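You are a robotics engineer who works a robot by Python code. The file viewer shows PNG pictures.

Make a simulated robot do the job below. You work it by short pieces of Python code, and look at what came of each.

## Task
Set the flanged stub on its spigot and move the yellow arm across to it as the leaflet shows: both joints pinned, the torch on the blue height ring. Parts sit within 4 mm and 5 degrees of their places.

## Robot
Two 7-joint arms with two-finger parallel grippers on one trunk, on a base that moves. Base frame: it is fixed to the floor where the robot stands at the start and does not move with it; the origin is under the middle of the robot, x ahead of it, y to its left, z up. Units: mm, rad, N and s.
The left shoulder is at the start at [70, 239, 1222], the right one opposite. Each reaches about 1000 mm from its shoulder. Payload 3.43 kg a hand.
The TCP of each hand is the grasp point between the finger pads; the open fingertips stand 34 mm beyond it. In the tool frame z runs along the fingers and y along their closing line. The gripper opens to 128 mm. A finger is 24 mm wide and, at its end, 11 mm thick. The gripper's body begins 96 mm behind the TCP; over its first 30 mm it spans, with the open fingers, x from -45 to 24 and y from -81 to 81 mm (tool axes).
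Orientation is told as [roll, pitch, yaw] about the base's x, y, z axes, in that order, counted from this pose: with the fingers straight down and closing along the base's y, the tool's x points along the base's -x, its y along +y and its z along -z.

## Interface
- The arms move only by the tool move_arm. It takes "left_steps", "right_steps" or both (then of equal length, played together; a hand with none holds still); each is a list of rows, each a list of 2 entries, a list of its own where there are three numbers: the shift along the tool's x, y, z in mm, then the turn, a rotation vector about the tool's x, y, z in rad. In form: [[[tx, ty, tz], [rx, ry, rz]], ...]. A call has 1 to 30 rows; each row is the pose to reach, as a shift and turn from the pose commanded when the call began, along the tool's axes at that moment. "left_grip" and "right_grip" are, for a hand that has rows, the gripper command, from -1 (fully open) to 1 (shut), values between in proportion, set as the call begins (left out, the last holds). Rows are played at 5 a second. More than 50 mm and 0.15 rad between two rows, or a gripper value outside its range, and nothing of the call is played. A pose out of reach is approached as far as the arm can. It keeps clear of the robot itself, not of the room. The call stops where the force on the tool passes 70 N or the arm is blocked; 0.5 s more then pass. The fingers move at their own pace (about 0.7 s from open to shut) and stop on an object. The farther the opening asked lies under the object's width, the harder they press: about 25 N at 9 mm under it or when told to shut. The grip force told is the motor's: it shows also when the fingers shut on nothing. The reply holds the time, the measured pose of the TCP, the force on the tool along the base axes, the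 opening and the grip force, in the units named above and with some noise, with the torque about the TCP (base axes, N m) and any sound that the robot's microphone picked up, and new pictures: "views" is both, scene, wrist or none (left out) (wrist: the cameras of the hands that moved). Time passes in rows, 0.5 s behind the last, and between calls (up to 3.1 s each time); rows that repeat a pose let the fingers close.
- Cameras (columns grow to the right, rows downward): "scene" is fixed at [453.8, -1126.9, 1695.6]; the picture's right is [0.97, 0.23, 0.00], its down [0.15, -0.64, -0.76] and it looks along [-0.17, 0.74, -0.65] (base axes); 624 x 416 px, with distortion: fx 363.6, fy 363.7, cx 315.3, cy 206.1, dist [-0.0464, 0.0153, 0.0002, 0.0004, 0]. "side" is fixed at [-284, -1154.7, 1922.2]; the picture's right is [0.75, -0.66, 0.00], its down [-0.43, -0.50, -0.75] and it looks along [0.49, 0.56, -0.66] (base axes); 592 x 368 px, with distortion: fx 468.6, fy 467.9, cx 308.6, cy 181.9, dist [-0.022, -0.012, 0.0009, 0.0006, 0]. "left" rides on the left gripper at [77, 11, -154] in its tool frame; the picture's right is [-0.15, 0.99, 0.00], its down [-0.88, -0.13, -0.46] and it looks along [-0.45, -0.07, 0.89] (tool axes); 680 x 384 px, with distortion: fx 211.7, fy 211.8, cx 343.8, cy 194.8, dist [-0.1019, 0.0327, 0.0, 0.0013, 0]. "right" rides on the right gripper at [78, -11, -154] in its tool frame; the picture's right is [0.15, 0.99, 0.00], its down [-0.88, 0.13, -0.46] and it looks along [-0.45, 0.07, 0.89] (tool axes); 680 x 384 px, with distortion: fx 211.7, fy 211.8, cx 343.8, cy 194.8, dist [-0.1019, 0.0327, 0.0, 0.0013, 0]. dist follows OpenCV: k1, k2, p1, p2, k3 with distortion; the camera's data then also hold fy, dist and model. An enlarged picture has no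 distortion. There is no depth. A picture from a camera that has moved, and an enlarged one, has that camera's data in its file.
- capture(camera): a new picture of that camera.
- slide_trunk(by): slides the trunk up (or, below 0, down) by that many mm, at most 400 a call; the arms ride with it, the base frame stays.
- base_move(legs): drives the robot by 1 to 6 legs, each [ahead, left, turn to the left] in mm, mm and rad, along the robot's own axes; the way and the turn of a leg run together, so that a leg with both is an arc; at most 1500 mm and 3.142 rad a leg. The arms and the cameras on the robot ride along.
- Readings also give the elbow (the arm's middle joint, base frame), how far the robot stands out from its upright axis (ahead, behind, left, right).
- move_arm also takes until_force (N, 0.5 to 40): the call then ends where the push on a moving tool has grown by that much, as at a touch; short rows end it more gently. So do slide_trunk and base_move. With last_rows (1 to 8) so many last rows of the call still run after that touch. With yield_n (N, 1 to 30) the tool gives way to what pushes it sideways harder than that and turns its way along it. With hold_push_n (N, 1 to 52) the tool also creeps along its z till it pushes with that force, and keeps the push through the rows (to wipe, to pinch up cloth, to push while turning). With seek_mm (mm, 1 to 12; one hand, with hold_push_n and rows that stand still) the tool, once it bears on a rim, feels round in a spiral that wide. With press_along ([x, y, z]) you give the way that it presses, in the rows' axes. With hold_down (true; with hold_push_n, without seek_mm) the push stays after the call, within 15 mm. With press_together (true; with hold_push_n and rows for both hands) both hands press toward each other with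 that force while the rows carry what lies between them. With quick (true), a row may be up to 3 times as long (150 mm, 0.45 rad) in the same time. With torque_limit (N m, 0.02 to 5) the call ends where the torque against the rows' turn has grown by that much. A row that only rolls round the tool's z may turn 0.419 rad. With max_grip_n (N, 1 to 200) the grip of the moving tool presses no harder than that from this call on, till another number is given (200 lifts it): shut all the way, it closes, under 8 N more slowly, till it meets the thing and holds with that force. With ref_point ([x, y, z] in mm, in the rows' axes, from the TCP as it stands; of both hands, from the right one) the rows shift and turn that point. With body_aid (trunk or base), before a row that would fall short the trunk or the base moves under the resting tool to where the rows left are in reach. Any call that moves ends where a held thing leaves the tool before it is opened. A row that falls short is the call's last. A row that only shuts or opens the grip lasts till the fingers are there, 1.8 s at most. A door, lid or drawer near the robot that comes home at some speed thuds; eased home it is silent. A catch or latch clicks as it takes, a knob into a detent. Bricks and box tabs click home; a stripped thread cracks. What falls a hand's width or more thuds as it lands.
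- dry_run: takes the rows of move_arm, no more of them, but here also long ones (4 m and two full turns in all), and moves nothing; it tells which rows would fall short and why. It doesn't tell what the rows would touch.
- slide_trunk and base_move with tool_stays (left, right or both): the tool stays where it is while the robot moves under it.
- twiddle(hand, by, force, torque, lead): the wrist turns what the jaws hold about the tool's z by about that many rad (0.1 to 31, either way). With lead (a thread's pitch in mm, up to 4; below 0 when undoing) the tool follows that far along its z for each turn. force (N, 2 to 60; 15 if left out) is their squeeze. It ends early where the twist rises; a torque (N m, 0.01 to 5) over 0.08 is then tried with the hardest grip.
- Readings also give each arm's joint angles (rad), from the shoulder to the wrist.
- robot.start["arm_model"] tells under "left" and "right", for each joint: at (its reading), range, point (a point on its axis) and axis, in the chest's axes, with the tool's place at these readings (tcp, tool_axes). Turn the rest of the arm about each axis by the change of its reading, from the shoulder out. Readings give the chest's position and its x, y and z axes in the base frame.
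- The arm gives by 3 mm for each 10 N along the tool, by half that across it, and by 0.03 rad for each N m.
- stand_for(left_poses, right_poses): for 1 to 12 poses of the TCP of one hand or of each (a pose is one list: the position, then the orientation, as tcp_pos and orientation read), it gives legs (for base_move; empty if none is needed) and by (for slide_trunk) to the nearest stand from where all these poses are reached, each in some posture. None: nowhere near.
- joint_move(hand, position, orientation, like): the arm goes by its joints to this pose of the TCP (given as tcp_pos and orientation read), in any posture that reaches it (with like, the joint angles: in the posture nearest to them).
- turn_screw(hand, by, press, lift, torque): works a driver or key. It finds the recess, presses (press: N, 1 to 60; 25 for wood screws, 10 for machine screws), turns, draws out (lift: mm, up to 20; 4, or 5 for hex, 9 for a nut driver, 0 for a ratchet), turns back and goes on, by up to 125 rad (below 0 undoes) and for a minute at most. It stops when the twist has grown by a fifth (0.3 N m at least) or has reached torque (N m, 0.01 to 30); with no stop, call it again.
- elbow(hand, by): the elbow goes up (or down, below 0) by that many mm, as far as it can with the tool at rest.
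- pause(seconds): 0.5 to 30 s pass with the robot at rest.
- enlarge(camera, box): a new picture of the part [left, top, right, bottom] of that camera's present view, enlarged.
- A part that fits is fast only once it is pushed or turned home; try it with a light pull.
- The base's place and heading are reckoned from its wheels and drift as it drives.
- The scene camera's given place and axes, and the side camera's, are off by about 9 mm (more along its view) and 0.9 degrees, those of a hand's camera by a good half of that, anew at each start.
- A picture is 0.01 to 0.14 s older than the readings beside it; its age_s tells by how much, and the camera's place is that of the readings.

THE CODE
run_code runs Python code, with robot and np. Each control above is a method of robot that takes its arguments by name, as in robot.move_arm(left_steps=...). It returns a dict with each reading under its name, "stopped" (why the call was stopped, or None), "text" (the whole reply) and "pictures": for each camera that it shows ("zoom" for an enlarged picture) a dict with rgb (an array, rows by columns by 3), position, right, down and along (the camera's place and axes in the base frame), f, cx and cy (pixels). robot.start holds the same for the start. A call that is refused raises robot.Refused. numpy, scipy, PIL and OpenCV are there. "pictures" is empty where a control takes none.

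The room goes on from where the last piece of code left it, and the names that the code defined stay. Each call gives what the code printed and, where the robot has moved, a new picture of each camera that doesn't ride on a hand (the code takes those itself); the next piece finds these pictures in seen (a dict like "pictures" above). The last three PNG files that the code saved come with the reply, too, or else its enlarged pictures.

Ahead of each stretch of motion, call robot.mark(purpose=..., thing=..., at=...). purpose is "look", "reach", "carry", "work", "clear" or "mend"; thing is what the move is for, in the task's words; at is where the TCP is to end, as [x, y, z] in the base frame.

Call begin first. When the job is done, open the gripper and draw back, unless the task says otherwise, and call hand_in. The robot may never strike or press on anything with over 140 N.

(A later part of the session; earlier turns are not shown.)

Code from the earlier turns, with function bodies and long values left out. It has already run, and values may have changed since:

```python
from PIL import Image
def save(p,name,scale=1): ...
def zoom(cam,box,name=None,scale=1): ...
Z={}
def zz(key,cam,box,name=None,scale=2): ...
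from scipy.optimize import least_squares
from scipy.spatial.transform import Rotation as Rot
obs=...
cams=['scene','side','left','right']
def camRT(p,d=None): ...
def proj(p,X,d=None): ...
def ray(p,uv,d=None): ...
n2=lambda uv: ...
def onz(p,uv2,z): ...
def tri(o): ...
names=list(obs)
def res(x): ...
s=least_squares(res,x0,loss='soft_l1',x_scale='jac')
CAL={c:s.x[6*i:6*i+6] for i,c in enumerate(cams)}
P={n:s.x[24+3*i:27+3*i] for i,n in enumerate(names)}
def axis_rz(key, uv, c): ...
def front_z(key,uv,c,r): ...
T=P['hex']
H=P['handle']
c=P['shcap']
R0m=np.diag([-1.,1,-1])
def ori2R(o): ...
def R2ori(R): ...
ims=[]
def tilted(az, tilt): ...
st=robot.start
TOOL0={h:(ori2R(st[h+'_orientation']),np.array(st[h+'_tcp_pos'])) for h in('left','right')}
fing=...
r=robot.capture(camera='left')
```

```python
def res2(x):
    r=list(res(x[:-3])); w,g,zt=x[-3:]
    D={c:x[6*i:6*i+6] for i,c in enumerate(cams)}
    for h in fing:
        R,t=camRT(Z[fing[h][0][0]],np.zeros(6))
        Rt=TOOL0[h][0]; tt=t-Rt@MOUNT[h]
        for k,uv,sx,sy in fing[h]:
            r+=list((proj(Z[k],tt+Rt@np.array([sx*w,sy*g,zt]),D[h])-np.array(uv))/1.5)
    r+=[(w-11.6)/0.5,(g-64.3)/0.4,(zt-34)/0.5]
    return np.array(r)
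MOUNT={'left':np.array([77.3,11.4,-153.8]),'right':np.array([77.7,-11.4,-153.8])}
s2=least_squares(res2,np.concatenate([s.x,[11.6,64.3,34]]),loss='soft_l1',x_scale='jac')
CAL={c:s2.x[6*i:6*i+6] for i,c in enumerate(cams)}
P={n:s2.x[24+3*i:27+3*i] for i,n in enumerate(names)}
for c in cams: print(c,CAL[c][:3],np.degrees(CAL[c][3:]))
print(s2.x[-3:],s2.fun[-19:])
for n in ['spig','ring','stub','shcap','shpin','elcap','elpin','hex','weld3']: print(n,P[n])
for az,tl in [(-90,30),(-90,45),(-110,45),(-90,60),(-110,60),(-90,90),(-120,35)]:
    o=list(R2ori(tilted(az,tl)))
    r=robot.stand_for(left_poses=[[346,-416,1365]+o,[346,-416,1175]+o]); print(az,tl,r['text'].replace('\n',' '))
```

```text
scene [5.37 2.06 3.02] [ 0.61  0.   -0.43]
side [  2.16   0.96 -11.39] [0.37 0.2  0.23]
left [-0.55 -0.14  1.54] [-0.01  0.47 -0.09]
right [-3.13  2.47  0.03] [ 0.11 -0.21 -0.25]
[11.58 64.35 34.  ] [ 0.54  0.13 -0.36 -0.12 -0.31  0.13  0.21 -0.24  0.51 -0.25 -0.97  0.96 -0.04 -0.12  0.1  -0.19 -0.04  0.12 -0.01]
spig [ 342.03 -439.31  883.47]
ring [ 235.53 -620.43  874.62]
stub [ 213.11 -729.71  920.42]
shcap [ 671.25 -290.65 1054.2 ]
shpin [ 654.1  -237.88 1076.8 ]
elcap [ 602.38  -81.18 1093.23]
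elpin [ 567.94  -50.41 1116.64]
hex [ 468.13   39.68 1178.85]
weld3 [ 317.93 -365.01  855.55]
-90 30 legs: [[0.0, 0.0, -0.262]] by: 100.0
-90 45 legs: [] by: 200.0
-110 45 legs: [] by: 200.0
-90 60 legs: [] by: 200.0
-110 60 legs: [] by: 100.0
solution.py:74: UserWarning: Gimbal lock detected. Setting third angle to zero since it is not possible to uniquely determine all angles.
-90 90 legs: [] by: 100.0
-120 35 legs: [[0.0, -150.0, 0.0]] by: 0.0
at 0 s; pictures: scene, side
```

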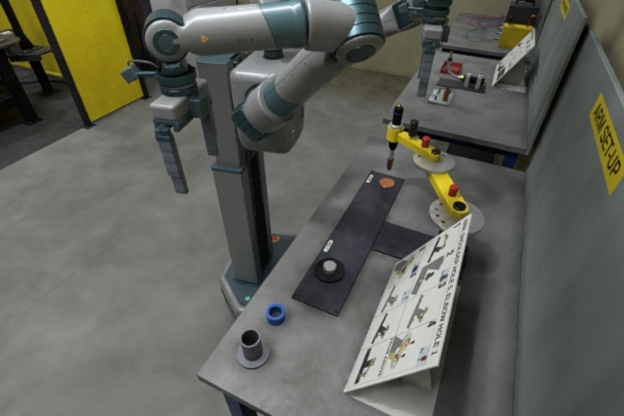

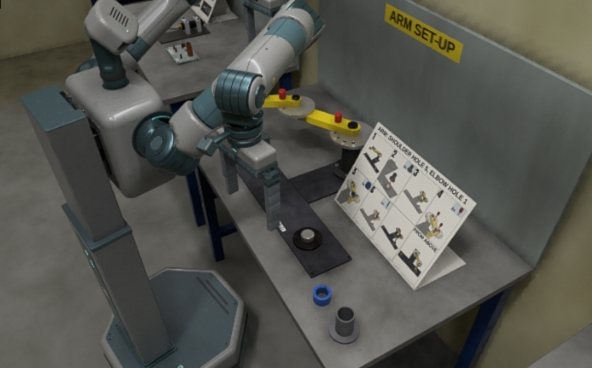

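```python
def Ryaw(deg): return Rot.from_euler('z',deg,degrees=True).as_matrix()@R0m
CMD={h:[np.array(st[h+'_tcp_pos'],float),Ryaw(0)] for h in('left','right')}
YAW={'left':0.,'right':0.}
LAST=[st]
def to_rows(h,poses):
    p0,R0_=CMD[h]
    return [[[float(a) for a in R0_.T@(np.array(p,float)-p0)],[float(a) for a in Rot.from_matrix(R0_.T@R).as_rotvec()]] for p,R in poses]
def path(h,wps,v=40,w=7.5,rad=40,nmin=3,ramp=2.0):
    # wps: [x,y,z,yaw deg]; corners rounded; smooth start and stop; v mm/row, w deg/row
    W=[np.array(list(CMD[h][0])+[YAW[h]])]+[np.array(a,float) for a in wps]
    pts=[W[0]]
    for i in range(1,len(W)-1):
        a,b,c=W[i-1],W[i],W[i+1]; la=np.linalg.norm((b-a)[:3]); lc=np.linalg.norm((c-b)[:3])
        rr=rad[i-1] if hasattr(rad,'__len__') else rad
        p=b+(a-b)*min(rr/la,0.5 if i>1 else 1); q=b+(c-b)*min(rr/lc,0.5 if i<len(W)-2 else 1)
        for t in np.linspace(0,1,12): pts.append((1-t)**2*p+2*t*(1-t)*b+t*t*q)
    pts.append(W[-1]); return timed(np.array(pts),v,w,nmin,ramp)
def timed(pts,v,w,nmin=3,ramp=2.0):
    d=np.diff(pts,axis=0); cost=np.maximum(np.linalg.norm(d[:,:3],axis=1)/v,np.abs(d[:,3])/w)+1e-9
    S=np.concatenate([[0],np.cumsum(cost)]); n=max(nmin,int(np.ceil(S[-1]+ramp)))
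    tt=np.linspace(0,n,n*20+1); sp=np.minimum(1,np.minimum(tt,n-tt)/ramp); u=np.concatenate([[0],np.cumsum((sp[1:]+sp[:-1])/2)]); u=u/u[-1]*S[-1]
    return np.stack([np.interp(u[20::20],S,pts[:,k]) for k in range(4)],1)
def show(r,h):
    print('t',r['time_s'],'stopped',r['stopped'],'|',h,'tcp',np.array(r[h+'_tcp_pos']),'ori',np.degrees(r[h+'_orientation']),'F',r[h+'_contact_force'],'T',r[h+'_torque'],'open',r[h+'_opening'],'gf',r[h+'_grasp_force'])
    print('   q',r[h+'_joint angles'],'elbow',r[h+'_elbow'],'chest',r['chest position'],{k:r[k] for k in r if k not in st and k!='pictures'})
def play(h,Q,opening=None,**kw):
    poses=[(q[:3],Ryaw(q[3])) for q in Q]
    a={h+'_steps':to_rows(h,poses)}
    if opening is not None: a[h+'_grip']=float(1-opening/64)
    r=robot.move_arm(**a,**kw); LAST[0]=r
    if r['stopped']: CMD[h]=[np.array(r[h+'_tcp_pos'],float),ori2R(r[h+'_orientation'])]; YAW[h]=float(np.degrees(r[h+'_orientation'][2]))
    else: CMD[h]=[np.array(poses[-1][0],float),poses[-1][1]]; YAW[h]=float(Q[-1][3])
    show(r,h); return r
def dry(h,wps):
    r=robot.dry_run(**{h+'_steps':to_rows(h,[(q[:3],Ryaw(q[3])) for q in wps])}); print(r['text']); return r
dry('left',[[468,40,1225,0],[468,40,1146,0],[468,40,1340,0],[420,260,1300,0]])
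wp=[[213,-730,1000,0],[213,-730,905,0],[213,-730,970,0],[342,-439,970,0],[342,-439,925,0],[342,-439,1020,0],[450,-250,1220,-20],[568,-50,1200,-42],[568,-50,1125,-42],[633,-47,1138,-42],[633,-47,1170,-42],[568,-50,1098,-42],[568,-50,1170,-42],[654,-238,1170,-42],[654,-238,1085,-42],[617,-279,1098,18],[634,-332,1098,78],[634,-332,1180,78],[513,-498,1180,78],[513,-498,1098,78],[513,-498,1170,78],[477,-444,1170,0],[477,-444,1125,0],[477,-444,1220,0],[235,-620,1150,0],[235,-620,884,0],[235,-620,1160,0],[346,-416,1160,0]]
dry('right',wp);
```

```text
every row is in reach
right hand would fall short: row 7, 8, 9, 10, 11, 12, 13, 14, 15, 16, 17, 18 (row 7: the arm would meet the robot's body; short by 209.0 mm and 0.244 rad; another posture of the arm reaches the last pose; with body_aid the robot looks for a place from which the rows are in reach)
at 0 s; pictures: scene, side
```

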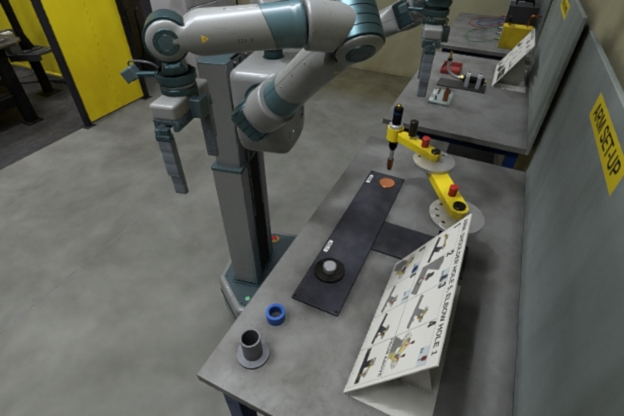

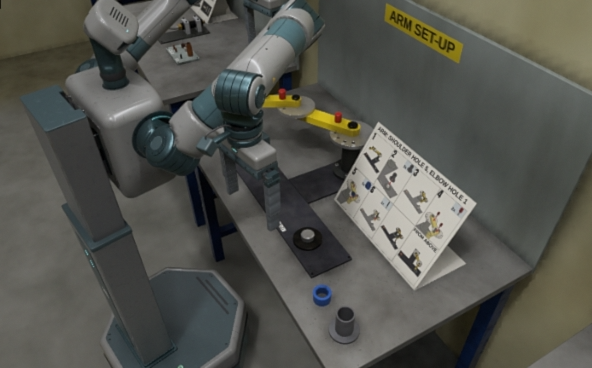

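```python
robot.mark(purpose='reach',thing='torch',at=[468,40,1146])
r=play('left',path('left',[[468.1,39.7,1228,0]],v=35),opening=64)
def boxat(cam,X,half):
    p=robot.capture(camera=cam)['pictures'][cam]; p['cam']=cam
    R,t=camRT(p); c=(np.asarray(X,float)-t)@R; x,y=c[0]/c[2],c[1]/c[2]; r2=x*x+y*y; k=1+p['dist'][0]*r2+p['dist'][1]*r2*r2
    u,v=p['f']*x*k+p['cx'],p['f']*y*k+p['cy']; H,W=p['rgb'].shape[:2]; hv=half*H/W
    u=min(max(u,half),W-half); v=min(max(v,hv),H-hv)
    return [int(round(a)) for a in (u-half,v-hv,u+half,v+hv)]
def zat(key,cam,X,half,name=None):
    p=zz(key,cam,boxat(cam,X,half),name); p['read']=LAST[0]; return p
p=zat('l1_torch','left',P['hex'],90,'a.png')
zat('l1_el','left',P['elcap'],90,'b.png')
print(ori2R(r['left_orientation']).T@(p['position']-np.array(r['left_tcp_pos'])))
zat('sc1','scene',[468,40,1170],60,'c.png');
```

```text
t 2.7 stopped None | left tcp [ 467.    38.5 1228.9] ori [0.17 0.11 0.17] F [-0.7, 0.2, 0.2] T [-0.04, 0.02, 0.0] open 63.7 gf 0.1
   q [2.07, 0.393, -1.492, 1.902, -1.047, 1.667, -1.588] elbow [430.0, 375.5, 1421.0] chest [3.7, -1.4, 1221.7] {"left joints allow a turn about the tool's z of": [1.571, -5.411]}
l1_torch (385, 680, 3) 777.1 343.7 271.7
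l1_el (385, 680, 3) 755.1 566.4 29.8
[  78.87   12.4  -153.71]
sc1 (414, 624, 3) 1840.3 -116.4 713.1
at 3 s; pictures: scene, side, a.png, b.png, c.png
```

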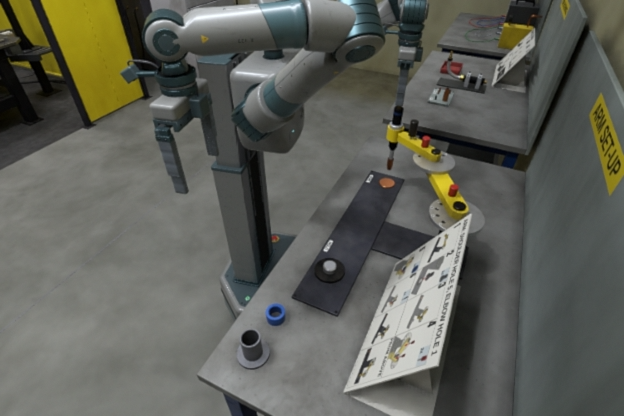

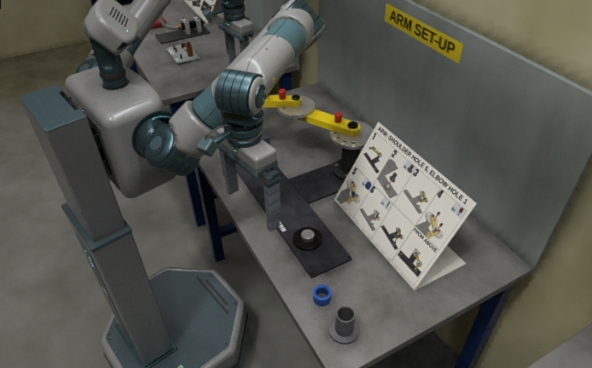

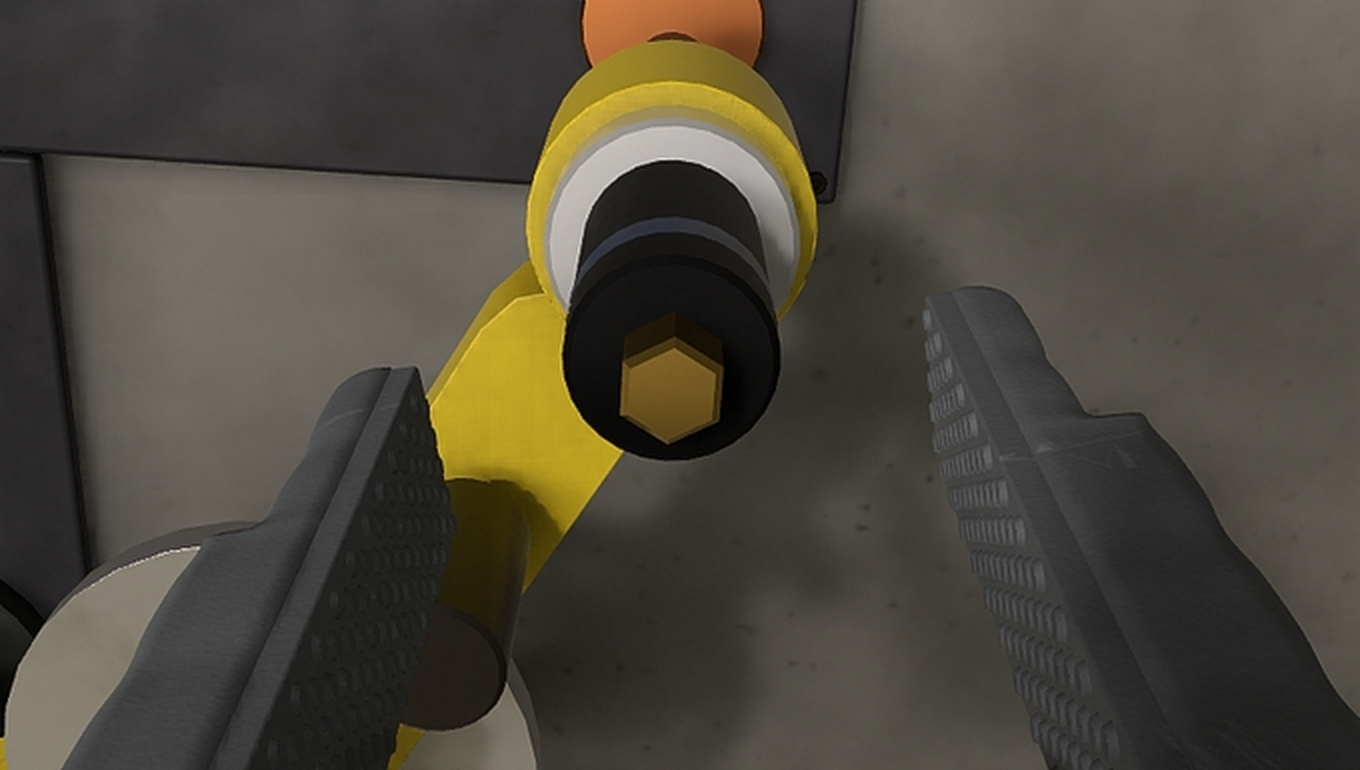

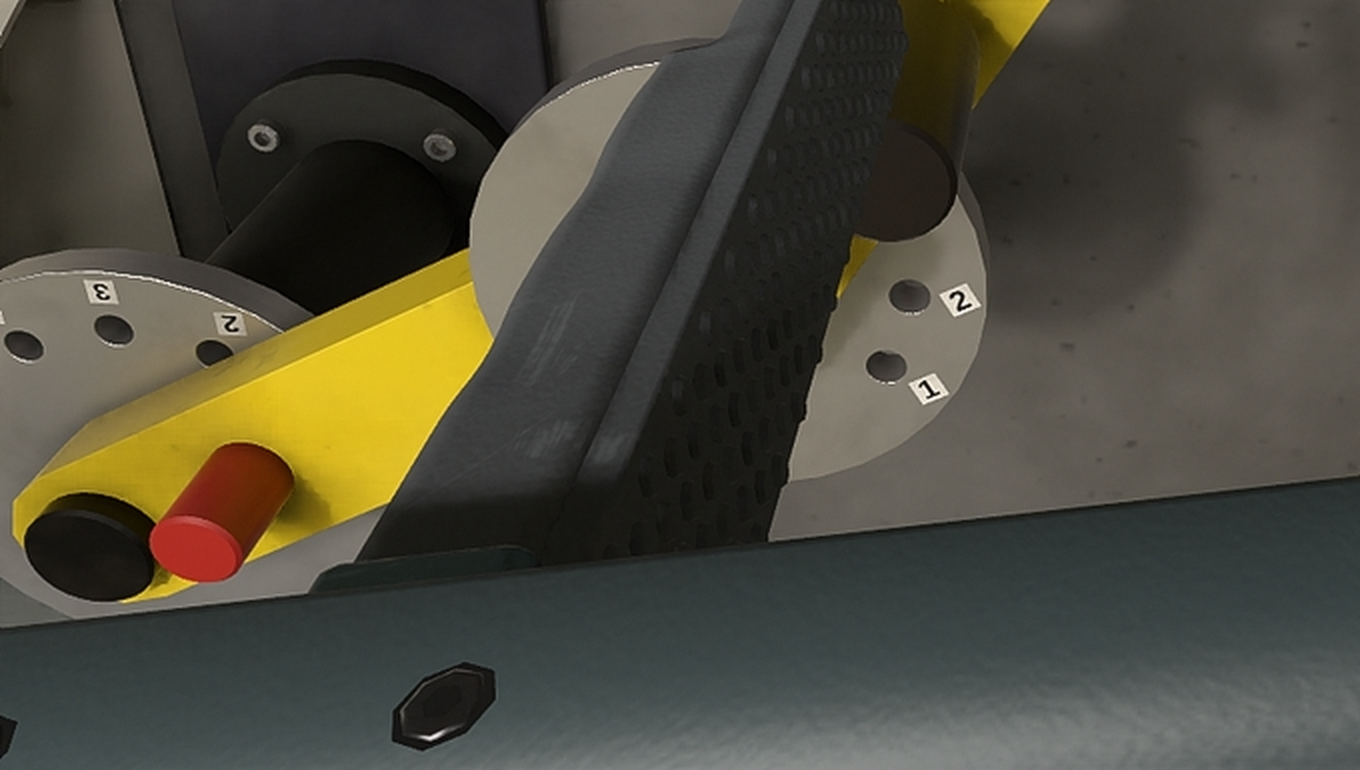

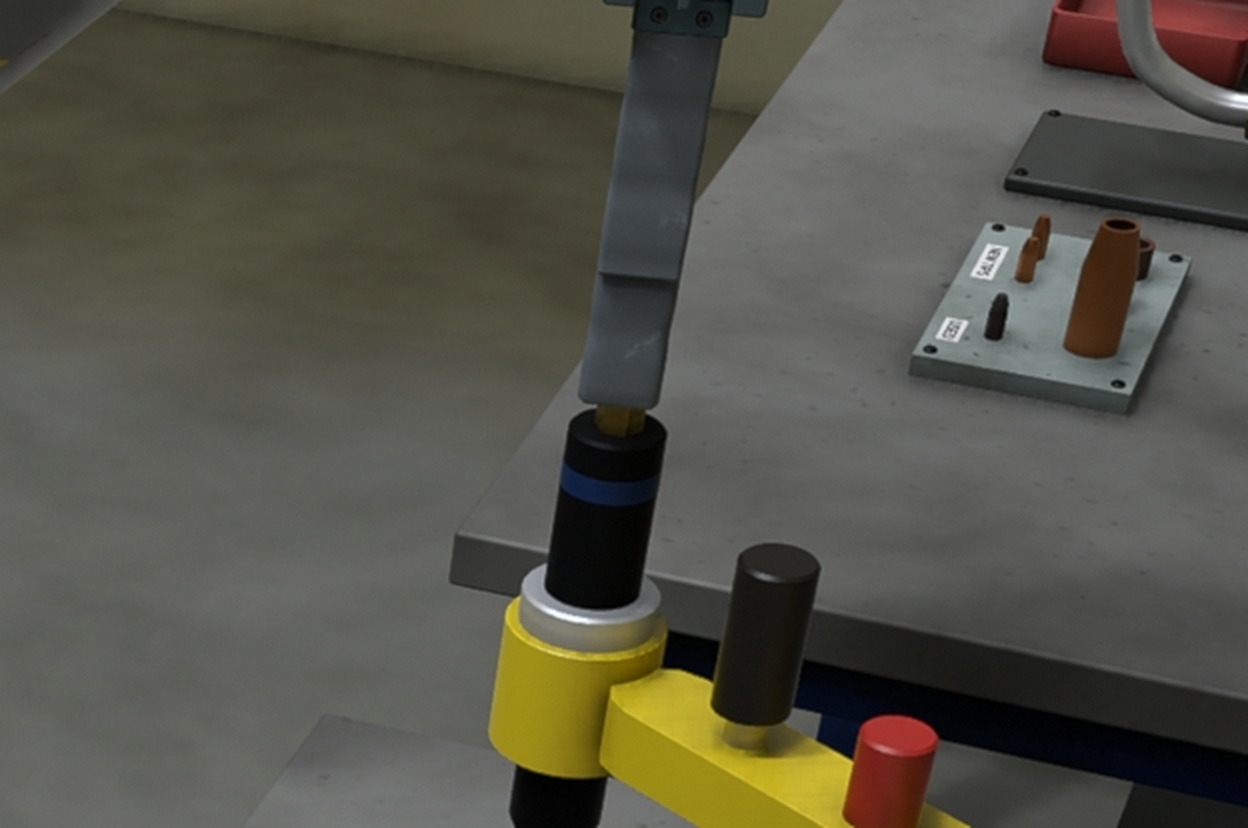

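```python
def orth(M):
    U,_,Vt=np.linalg.svd(M);return U@Vt
MROT={'left':orth(np.array([[-0.1478,0.989,0.0],[-0.8795,-0.1315,-0.4572],[-0.4523,-0.0675,0.8893]]).T),'right':orth(np.array([[0.1478,0.989,0.0],[-0.8795,0.1315,-0.4572],[-0.4523,0.0675,0.8893]]).T)}
def tool_of(p):
    R,t=camRT(p,np.zeros(6)); Rt=R@MROT[p['cam']].T; return Rt,t-Rt@MOUNT[p['cam']]
for k in ('l_el','l1_torch','r_parts'):
    Rt,tt=tool_of(Z[k]); print(k,tt,np.degrees(R2ori(Rt)))
for n,k,uv in [('hex','l1_torch',(671,393)),('el1','l1_el',(886,367)),('sh3','l1_el',(113,330)),('sh4','l1_el',(23,346)),('shpin','l1_el',(194,551)),('shcap','l1_el',(88,556))]:
    print(n,onz(Z[k],uv,P[n][2])-P[n])
```

```text
l_el [ 521.52  -32.85 1309.89] [0.03 0.   0.14]
l1_torch [ 465.35   39.36 1228.78] [0.12 0.14 0.18]
r_parts [  78.56 -573.   1290.78] [ 0.04  0.17 -0.07]
hex [-0.26 -1.9   0.  ]
el1 [-0.24 -1.65  0.  ]
sh3 [-0.37 -1.75  0.  ]
sh4 [-0.29 -1.69  0.  ]
shpin [ 0.04 -3.19  0.  ]
shcap [-0.09 -3.    0.  ]
at 3 s; pictures: none, as the robot has not moved
```

```python
for k,p in Z.items():
    if 'read' not in p: p['read']=st
for n,k,uv in [('hex','l1_torch',(671,393)),('el1','l1_el',(886,367)),('sh3','l1_el',(113,330)),('sh4','l1_el',(23,346)),('shpin','l1_el',(195,550)),('shcap','l1_el',(90,555)),('el2','l1_el',(909,297)),('el2','l_sh',(1215,245)),('el2','l_el',(665,579)),('scrD','l1_torch',(818,184)),('scrD','sc_el',(466,691))]:
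    obs.setdefault(n,{})[k]=uv
def skey(p): return (p['cam'],p['read']['time_s']) if p['cam'] in('left','right') else None
STN={}
_cam0=camRT
def camRT(p,d=None,stn=None):
    if d is None: d=CAL[p['cam']]
    sk=skey(p) if 'read' in p else None
    T=(stn if stn is not None else STN).get(sk)
    if T is None: return _cam0(p,d)
    R=T[0]@MROT[p['cam']]; t=T[1]+T[0]@MOUNT[p['cam']]
    return R@Rot.from_rotvec(d[3:]).as_matrix(), t+R@d[:3]
def tool_of(p):
    R,t=_cam0(p,np.zeros(6)); Rt=R@MROT[p['cam']].T; return Rt,t-Rt@MOUNT[p['cam']]
def prior_tool(p):
    h=p['cam']; R1,t1=tool_of(p); R2=ori2R(p['read'][h+'_orientation']); t2=np.array(p['read'][h+'_tcp_pos'])
    return orth(R1+R2),(t1+t2)/2
GROUPS=[['scrA','scrB','scrC','scrD'],['park1','park2','park3','park4','weld3','weld4'],['sh3','sh4','sh5'],['el1','el2','el5']]
def BA(verbose=()):
    global CAL,P,STN
    names=[n for n in obs if len({(Z[k]['cam'],skey(Z[k])) for k in obs[n]})>1]
    pri={}
    for n in names:
        for k in obs[n]:
            sk=skey(Z[k])
            if sk and sk not in pri: pri[sk]=prior_tool(Z[k])
    sks=list(pri); o1=24+6*len(sks)
    def unpack(x):
        D={c:x[6*i:6*i+6] for i,c in enumerate(cams)}
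        S={sk:(Rot.from_rotvec(x[27+6*i:30+6*i]).as_matrix()@pri[sk][0],pri[sk][1]+x[24+6*i:27+6*i]) for i,sk in enumerate(sks)}
        return D,S,{n:x[o1+3*i:o1+3*i+3] for i,n in enumerate(names)}
    def f(x):
        D,S,Pp=unpack(x); r=[]; C={}
        for n in names:
            for k,uv in obs[n].items():
                p=Z[k]; ck=(p['cam'],skey(p))
                if ck not in C: C[ck]=camRT(p,D[p['cam']],S)
                c=(Pp[n]-C[ck][1])@C[ck][0]; sg=1.5 if n[:2] in('lf','T1','T2') else 0.6
                r+=[(p['f']*c[0]/c[2]+p['cx']-uv[0]/2+.25)/sg,(p['f']*c[1]/c[2]+p['cy']-uv[1]/2+.25)/sg]
        for c in cams:
            s_=1 if c in('scene','side') else 0.55
            r+=list(D[c][:3]/(np.array([5,5,8])*s_))+list(D[c][3:]/(0.009*s_))
        for i in range(len(sks)): r+=list(x[24+6*i:27+6*i]/np.array([0.7,0.7,0.35]))+list(x[27+6*i:30+6*i]/0.0015)
        for grp in GROUPS:
            zs=np.array([Pp[g][2] for g in grp]); r+=list((zs-zs.mean())/0.2)
        w,g,zt=x[-3:]
        for h in fing:
            R=MROT[h]@Rot.from_rotvec(D[h][3:]).as_matrix(); t=MOUNT[h]+MROT[h]@D[h][:3]
            for k,uv,sx,sy in fing[h]:
                p=Z[k]; c=(np.array([sx*w,sy*g,zt])-t)@R; r+=[(p['f']*c[0]/c[2]+p['cx']-uv[0])/1.5,(p['f']*c[1]/c[2]+p['cy']-uv[1])/1.5]
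        r+=[(w-11.6)/0.5,(g-64.3)/0.4,(zt-34)/0.5]
        return np.array(r)
    x0=np.concatenate([CAL[c] for c in cams]+[np.zeros(6*len(sks))]+[P[n] if n in P else tri(obs[n]) for n in names]+[[11.6,64.3,34]])
    s=least_squares(f,x0,loss='soft_l1',x_scale='jac',max_nfev=30)
    CAL,S_,Pp=unpack(s.x); STN.update(S_); P.update(Pp)
    print('cost',s.cost,len(s.fun))
    for c in cams: print(c,CAL[c][:3],np.degrees(CAL[c][3:]))
    for sk in sks: print(sk,STN[sk][1],np.degrees(R2ori(STN[sk][0])),'shift',STN[sk][1]-pri[sk][1])
    for n in verbose: print(n,P[n],[float(np.round(np.linalg.norm(proj(Z[k],P[n])-n2(uv)),1)) for k,uv in obs[n].items()])
def sync(key):
    p=Z[key]; R,t=STN[skey(p)]; h=p['cam']; print('sync',t-CMD[h][0]); CMD[h]=[t.copy(),R.copy()]; YAW[h]=float(np.degrees(R2ori(R)[2]))
BA(['spig','ring','stub','shcap','shpin','elcap','elpin','hex','el1','el5','sh5','weld3'])
```

```text
cost 22.8469833759818 283
scene [4.46 1.25 4.24] [ 0.61  0.06 -0.42]
side [ 2.09  0.58 -9.13] [0.4  0.22 0.25]
left [-0.33  0.04  1.58] [-0.02  0.38 -0.07]
right [-3.23  1.84 -0.02] [ 0.   -0.33 -0.25]
('left', 0.0) [ 521.53  -34.27 1310.01] [0.07 0.01 0.15] shift [ 0.07 -0.79  0.06]
('right', 0.0) [  78.63 -572.24 1290.89] [ 0.1   0.15 -0.05] shift [-0.    0.16 -0.05]
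('left', 2.7) [ 466.04   39.42 1228.83] [0.14 0.14 0.19] shift [-0.13  0.49 -0.01]
spig [ 342.08 -439.8   885.51] [0.1, 0.2, 0.3, 1.8]
ring [ 235.72 -620.42  876.75] [0.3, 0.2, 0.5, 0.3]
stub [ 213.29 -729.4   922.42] [0.1, 0.1]
shcap [ 670.36 -291.87 1055.97] [0.1, 0.1, 0.1]
shpin [ 653.18 -239.49 1078.7 ] [0.2, 0.3, 0.1]
elcap [ 601.92  -82.67 1094.71] [0.2, 0.6, 0.1, 0.7]
elpin [ 567.6   -51.96 1118.07] [0.2, 0.3, 0.3, 0.4]
hex [ 468.22   37.81 1180.26] [1.0, 0.5, 0.5, 0.1]
el1 [ 632.82  -48.53 1061.73] [0.2, 0.2, 0.0, 0.1]
el5 [ 557.08  -73.14 1061.71] [0.3, 0.2, 0.3, 0.3]
sh5 [ 633.43 -332.98 1022.59] [0.1, 0.2, 0.1]
weld3 [ 318.1  -365.7   857.69] [0.4, 1.1, 0.4, 0.3]
at 3 s; pictures: none, as the robot has not moved
```

```python
sync('l1_torch')
robot.mark(purpose='reach',thing='torch',at=[468,38,1147])
r=play('left',path('left',[[468.2,37.8,1147.5,0]],v=25))
def grip(h,opening,**kw): return play(h,[np.array(list(CMD[h][0])+[YAW[h]])],opening=opening,**kw)
if not r['stopped'] and np.linalg.norm(r['left_contact_force'])<4:
    r=grip('left',0)
zat('l2_torch','left',[468,38,1110],90,'a.png')
zat('sc2','scene',[468,40,1100],60,'b.png');
```

```text
sync [-2.06 -0.28  0.83]
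t 4.3 stopped None | left tcp [ 469.1   38.4 1149.6] ori [-0.17 -0.06  0.11] F [-0.4, 0.2, 0.2] T [-0.01, 0.01, 0.01] open 63.7 gf 0.1
   q [1.962, 0.407, -1.566, 2.012, -1.182, 1.557, -1.534] elbow [443.2, 379.2, 1376.0] chest [4.2, -1.4, 1220.7] {"left joints allow a turn about the tool's z of": [1.571, -5.236]}
t 5.1 stopped None | left tcp [ 469.1   38.  1149.1] ori [-0.06 -0.06  0.11] F [-0.2, 0.2, 0.2] T [-0.01, -0.1, -0.02] open 31.3 gf 25.0
   q [1.96, 0.403, -1.567, 2.011, -1.182, 1.559, -1.534] elbow [447.3, 380.1, 1375.3] chest [4.1, -1.3, 1220.7] {'left_mean force': [0.07, 0.14, 0.01], 'right_mean force': [-0.34, 0.08, 0.16], "left joints allow a turn about the tool's z of": [1.571, -5.236]}
l2_torch (385, 680, 3) 777.1 343.7 264.0
sc2 (414, 624, 3) 1851.7 -103.0 618.2
at 5 s; pictures: scene, side, a.png, b.png
```

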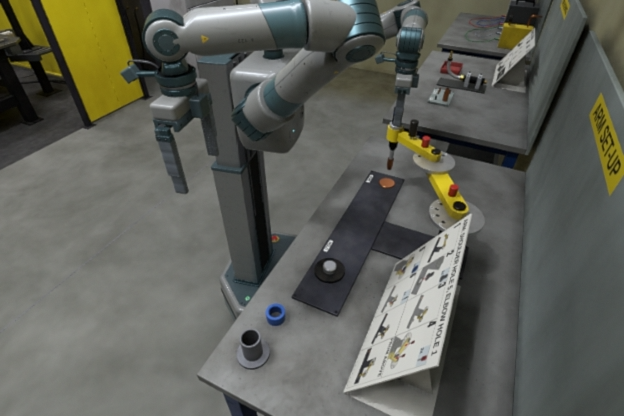

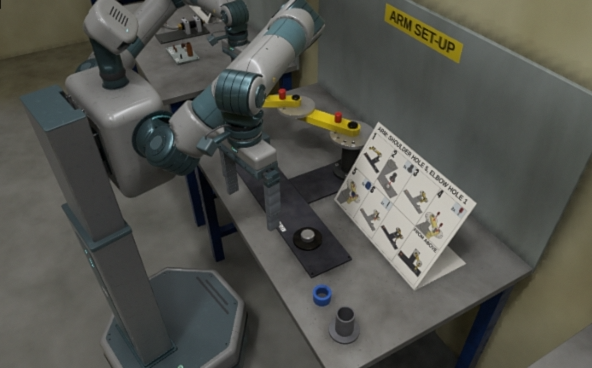

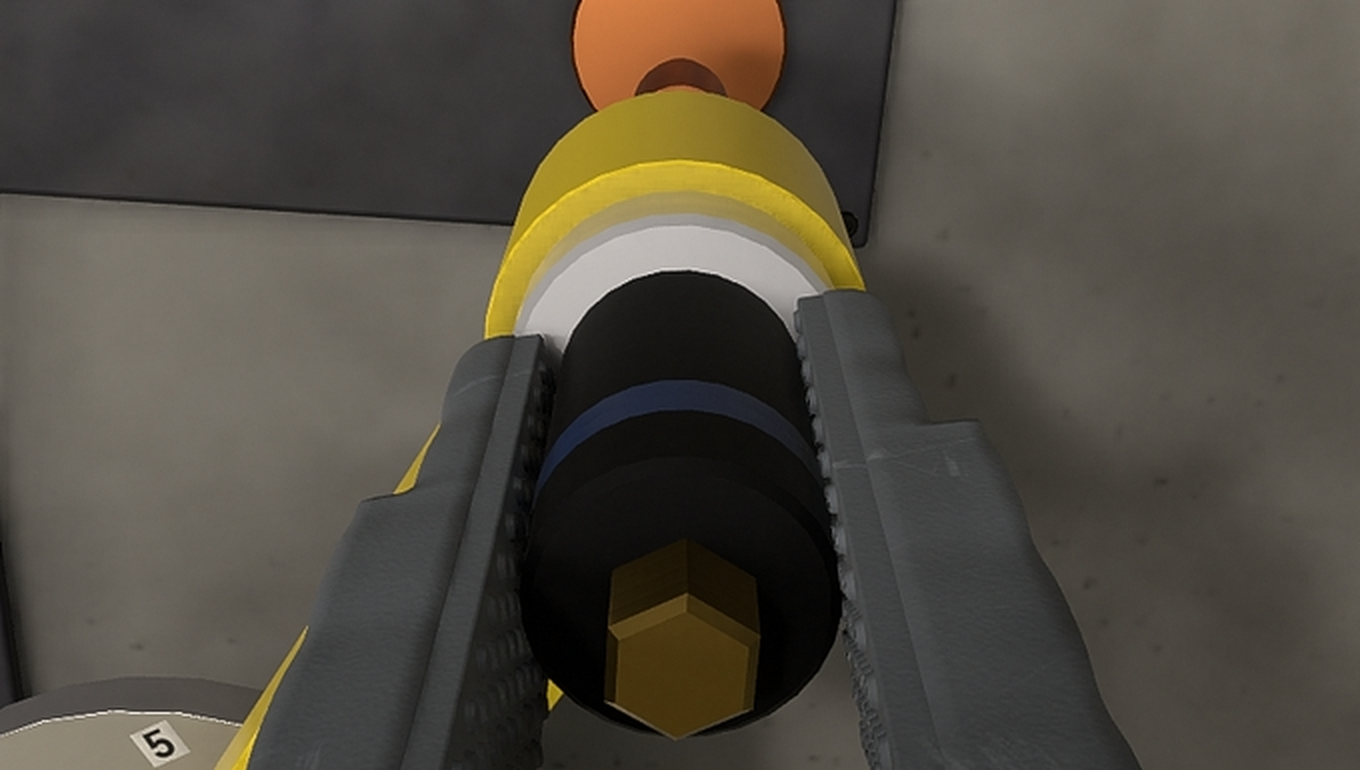

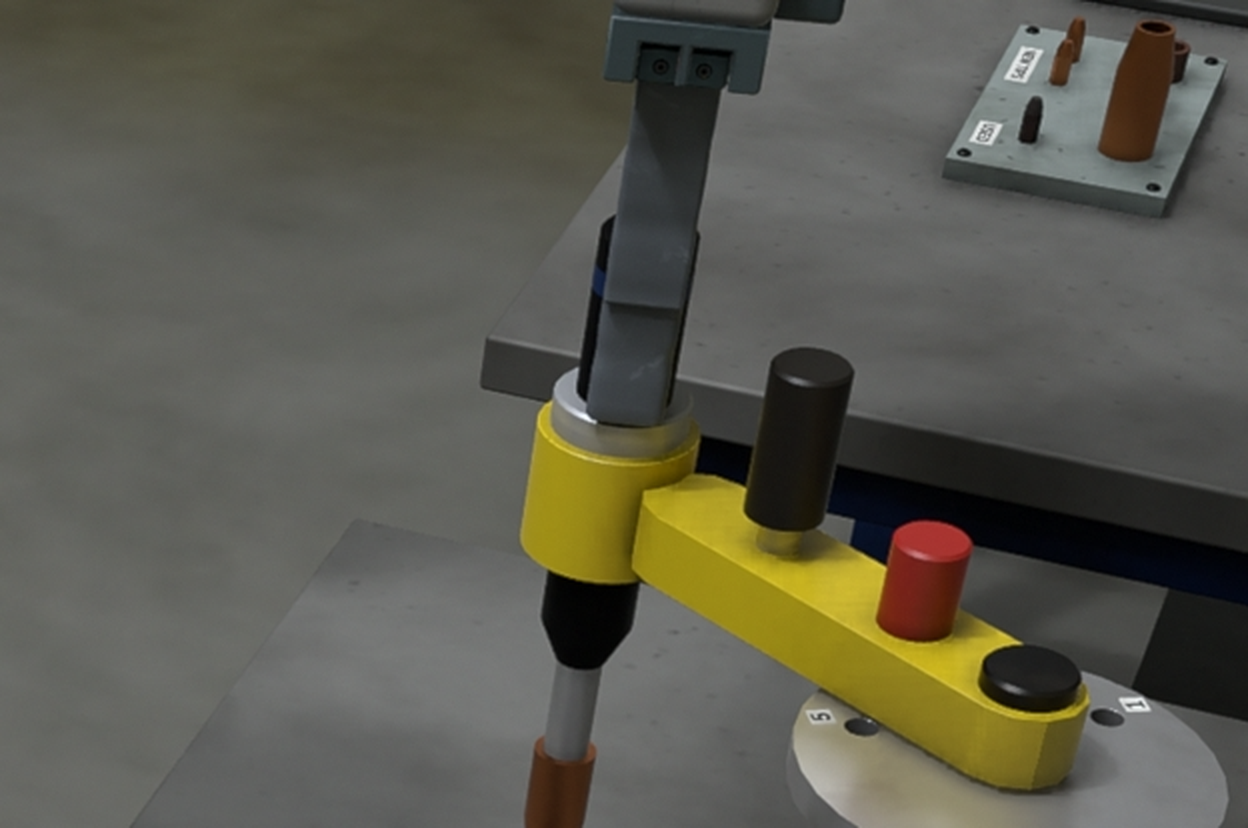

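```python
TORCH_GRIP_Z=1149.0
robot.mark(purpose='carry',thing='torch',at=[430,250,1360])
x,y,z=CMD['left'][0]
Q=[np.array([x,y,z+d,0]) for d in (3,10,21,35,52,72,96,124,155,184)]
Q+=[np.array(a,float) for a in ([x-1,y+6,z+203,0],[x-5,y+28,z+211,0],[x-12,y+66,1360,0],[x-20,y+108,1360,0],[x-27,y+150,1360,0],[x-33,y+185,1360,0],[x-37,y+205,1360,0],[430,250,1360,0])]
r=play('left',Q)
zat('sc3','scene',[500,10,1090],52,'a.png')
zat('l3','left',[468,38,1097],60,'b.png')
dry('right',wp);
```

```text
t 10.0 stopped None | left tcp [ 432.4  252.6 1358.6] ori [ 0.   -0.23  0.  ] F [-0.1, -0.6, -6.0] T [-0.01, -0.01, -0.02] open 31.3 gf 24.7
   q [2.48, 0.803, -1.71, 1.852, -0.813, 1.88, -2.016] elbow [271.0, 525.0, 1470.3] chest [4.3, -0.0, 1220.4] {"left joints allow a turn about the tool's z of": [1.047, -5.411]}
sc3 (414, 624, 3) 2118.2 -208.9 630.0
l3 (385, 680, 3) 1105.6 888.8 352.3
right hand would fall short: row 7, 8, 9, 10, 11, 12, 13, 14, 15, 16, 17, 18 (row 7: the arm would meet the robot's body; short by 209.0 mm and 0.244 rad; another posture of the arm reaches the last pose; with body_aid the robot looks for a place from which the rows are in reach)
at 10 s; pictures: scene, side, a.png, b.png
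```

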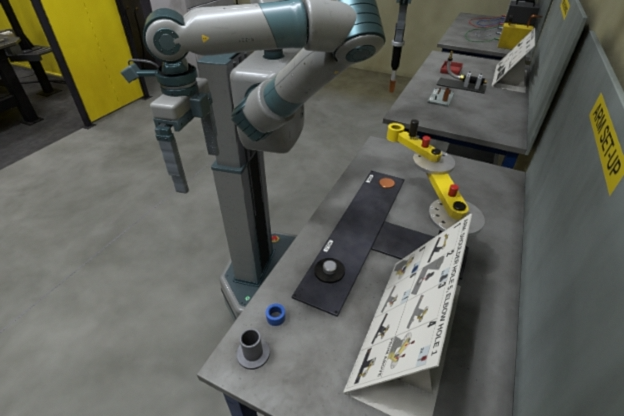

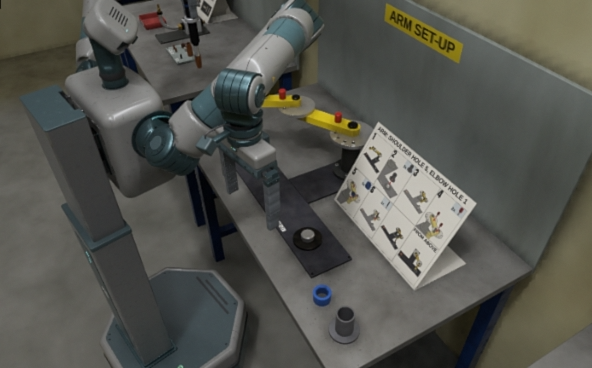

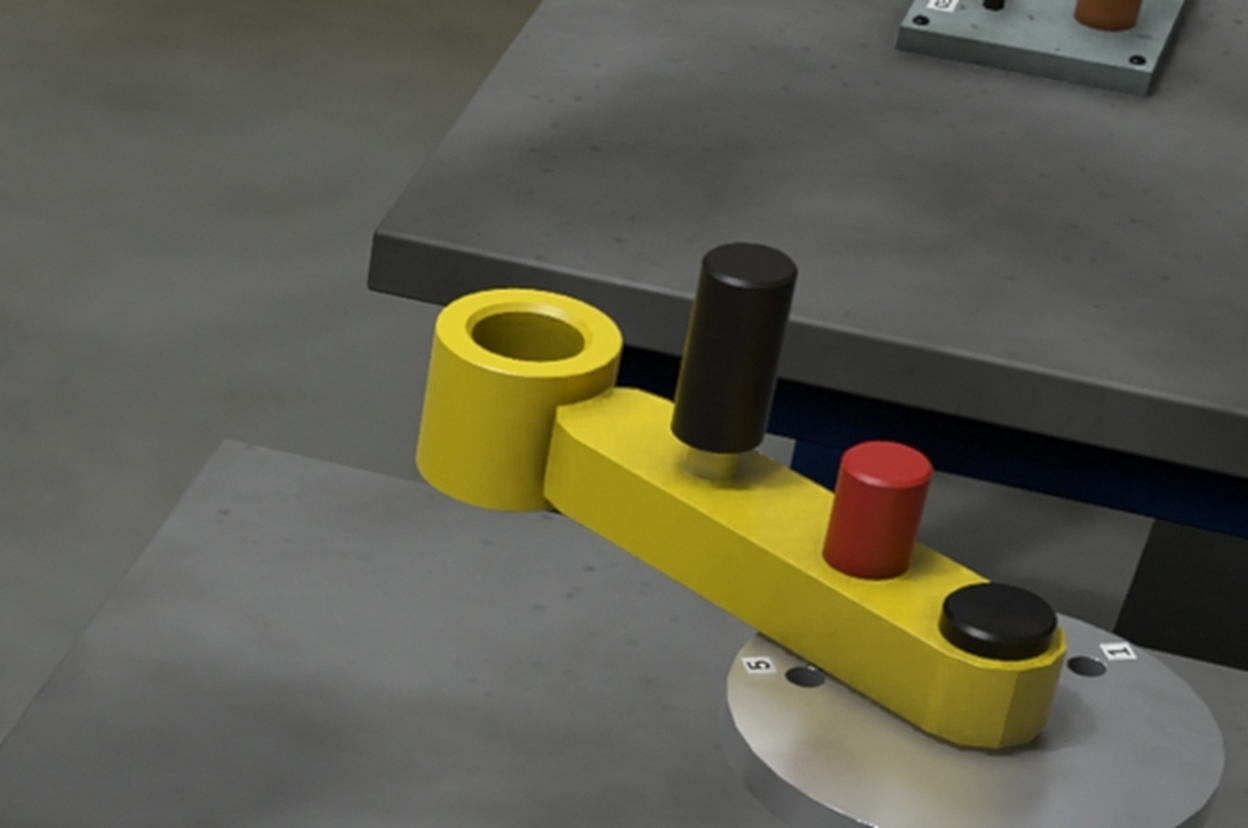

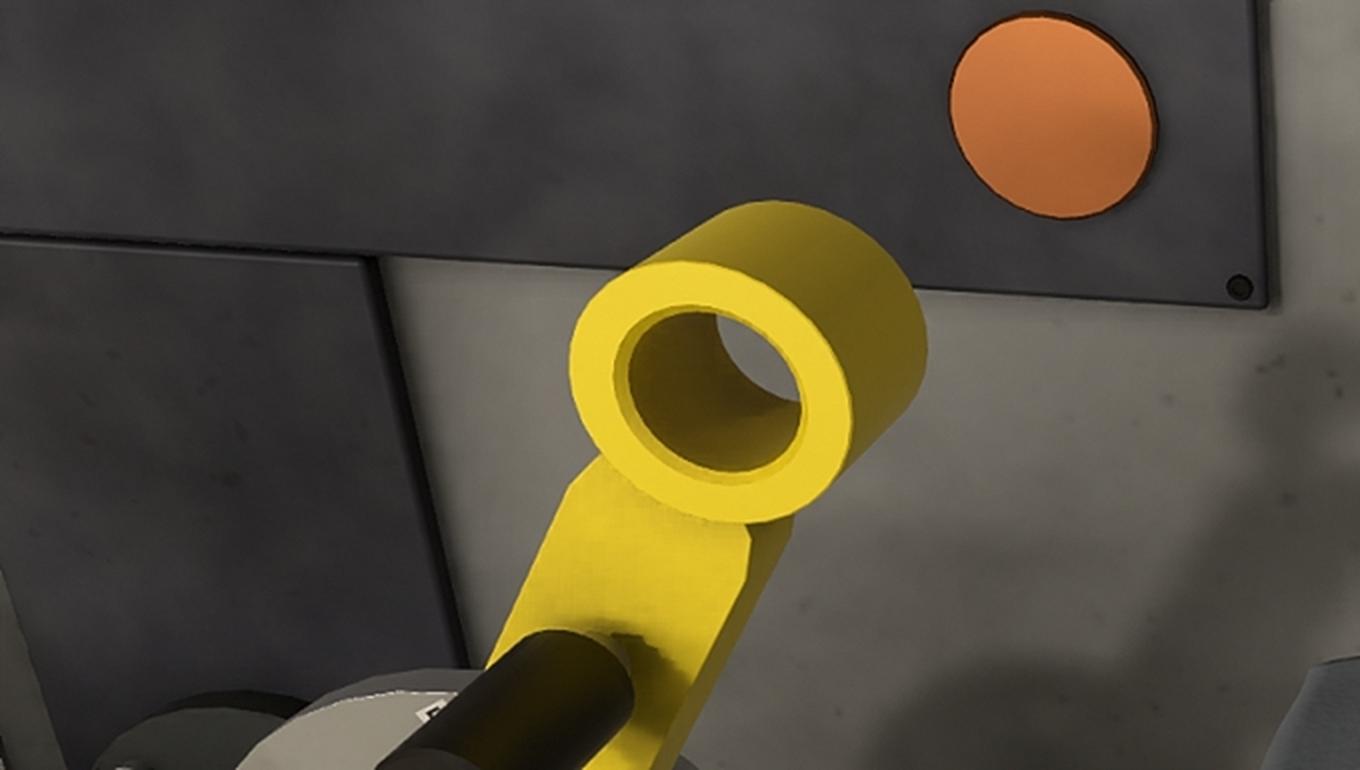

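```python
AM=st['arm_model']
def fk(h,q,chest=None,allp=False):
    m=AM[h]; R=np.eye(3); t=np.zeros(3); pts=[]
    for i in range(7):
        a=np.array(m['axis'][i]);a/=np.linalg.norm(a); p=np.array(m['point'][i]); pts.append(R@p+t)
        Ri=Rot.from_rotvec(a*(q[i]-m['at'][i])).as_matrix(); t=R@(p-Ri@p)+t; R=R@Ri
    Rc,tc=chest if chest else (np.array(st['chest axes']).T,np.array(st['chest position']))
    out=(Rc@(R@np.array(m['tcp'])+t)+tc, Rc@R@np.array(m['tool_axes']).T)
    return out+([Rc@p+tc for p in pts],) if allp else out
def ik(h,pos,R,q0,q3=None,chest=None):
    rg=np.array(AM[h]['range'])
    def f(q):
        p,Rq=fk(h,q,chest); r=list(p-pos)+list(300*Rot.from_matrix(orth(Rq)@R.T).as_rotvec())+list(0.3*(q-q0))
        if q3 is not None: r.append(30*(q[2]-q3))
        return r
    s=least_squares(f,np.clip(q0,rg[:,0]+.01,rg[:,1]-.01),bounds=(rg[:,0],rg[:,1])); return s.x,np.linalg.norm(s.fun[:6])
q0=np.array(LAST[0]['right_joint angles']); print(fk('right',q0)[0])
for pos,yw in [([213,-730,985],0),([342,-439,925],0),([568,-52,1125],-42),([633,-333,1085],78)]:
    print(pos,yw)
    for q3 in (0.85,0.4,0,-0.4,-0.8,-1.2,-1.6):
        q,e=ik('right',np.array(pos,float),Ryaw(yw),np.array([1.5,0.6,q3,1.7,q3,1.2,0.5]),q3); print('  ',q,round(e,1),fk('right',q,allp=True)[2][3])
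```

```text
[  74.28 -570.41 1294.27]
[213, -730, 985] 0
   [1.16 0.52 1.41 1.87 1.82 2.01 0.83] 1.3 [ 398.48 -480.76 1086.09]
   [1.16 0.52 1.41 1.87 1.82 2.01 0.83] 2.3 [ 398.71 -480.42 1086.06]
   [1.16 0.52 1.41 1.87 1.82 2.01 0.83] 3.2 [ 398.92 -480.12 1086.03]
   [1.16 0.52 1.41 1.87 1.82 2.01 0.83] 4.2 [ 399.12 -479.82 1086.  ]
   [ 0.77  2.13 -1.26  2.06 -1.55  1.07 -3.  ] 63.7 [ -62.27 -620.12 1371.73]
   [ 0.86  2.11 -1.3   2.06 -1.57  1.12 -3.  ] 63.5 [ -71.57 -622.85 1355.35]
   [ 0.96  2.1  -1.34  2.06 -1.58  1.19 -3.  ] 63.6 [ -80.64 -625.66 1335.86]
[342, -439, 925] 0
   [ 1.06 -0.3   1.28  2.42  1.82  2.01  1.15] 1.7 [ 439.35 -143.54 1024.9 ]
   [ 1.05 -0.3   1.27  2.42  1.82  2.01  1.16] 3.4 [ 438.33 -142.15 1023.67]
   [ 1.05 -0.3   1.26  2.42  1.82  2.01  1.16] 5.0 [ 437.39 -140.92 1022.55]
   [ 0.17  1.58 -0.4   2.42 -1.74  1.41 -2.29] 0.0 [ 100.66 -668.18 1220.36]
   [ 0.58  1.58 -0.8   2.42 -1.74  1.42 -2.29] 0.0 [ 100.   -668.21 1217.48]
   [ 0.98  1.58 -1.2   2.42 -1.74  1.42 -2.29] 0.0 [  99.73 -668.21 1216.29]
   [ 1.38  1.58 -1.6   2.42 -1.74  1.42 -2.29] 0.0 [  99.53 -668.21 1215.42]
[568, -52, 1125] -42
   [ 2.38 -0.4   2.57  1.68  1.02  1.32  3.  ] 172.8 [ 366.92  -88.5  1493.42]
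   [ 1.51  0.33 -1.1   1.74 -1.55  2.01 -1.  ] 5.3 [ 485.29 -349.08 1212.33]
   [ 1.52  0.32 -1.11  1.74 -1.55  2.01 -1.  ] 3.9 [ 485.45 -348.6  1213.81]
   [ 1.52  0.32 -1.11  1.74 -1.55  2.01 -1.  ] 2.5 [ 485.61 -348.1  1215.3 ]
   [ 1.52  0.32 -1.12  1.73 -1.54  2.01 -1.  ] 1.1 [ 485.76 -347.61 1216.78]
   [ 1.58  0.34 -1.2   1.73 -1.5   1.94 -1.01] 0.0 [ 483.39 -355.38 1237.93]
   [ 1.86  0.39 -1.6   1.73 -1.29  1.61 -1.07] 0.0 [ 461.51 -372.2  1339.17]
[633, -333, 1085] 78
   [ 1.45 -0.4   1.1   1.54  1.7   2.01  0.7 ] 24.7 [ 474.39  -98.9  1187.26]
   [ 1.44 -0.4   1.09  1.54  1.71  2.01  0.7 ] 24.8 [ 474.15  -98.77 1185.02]
   [ 1.44 -0.4   1.08  1.54  1.71  2.01  0.7 ] 25.1 [ 473.92  -98.66 1183.  ]
   [ 1.38  0.79 -0.99  1.62 -1.7   2.01  2.55] 3.3 [ 389.17 -523.8  1178.21]
   [ 1.39  0.79 -1.    1.62 -1.69  2.01  2.55] 1.1 [ 389.9  -523.38 1180.86]
   [ 1.51  0.83 -1.2   1.62 -1.6   1.9   2.56] 0.0 [ 382.88 -533.9  1214.21]
   [ 1.76  0.86 -1.6   1.62 -1.44  1.68  2.55] 0.0 [ 370.1  -541.58 1279.76]
at 10 s; pictures: none, as the robot has not moved
```

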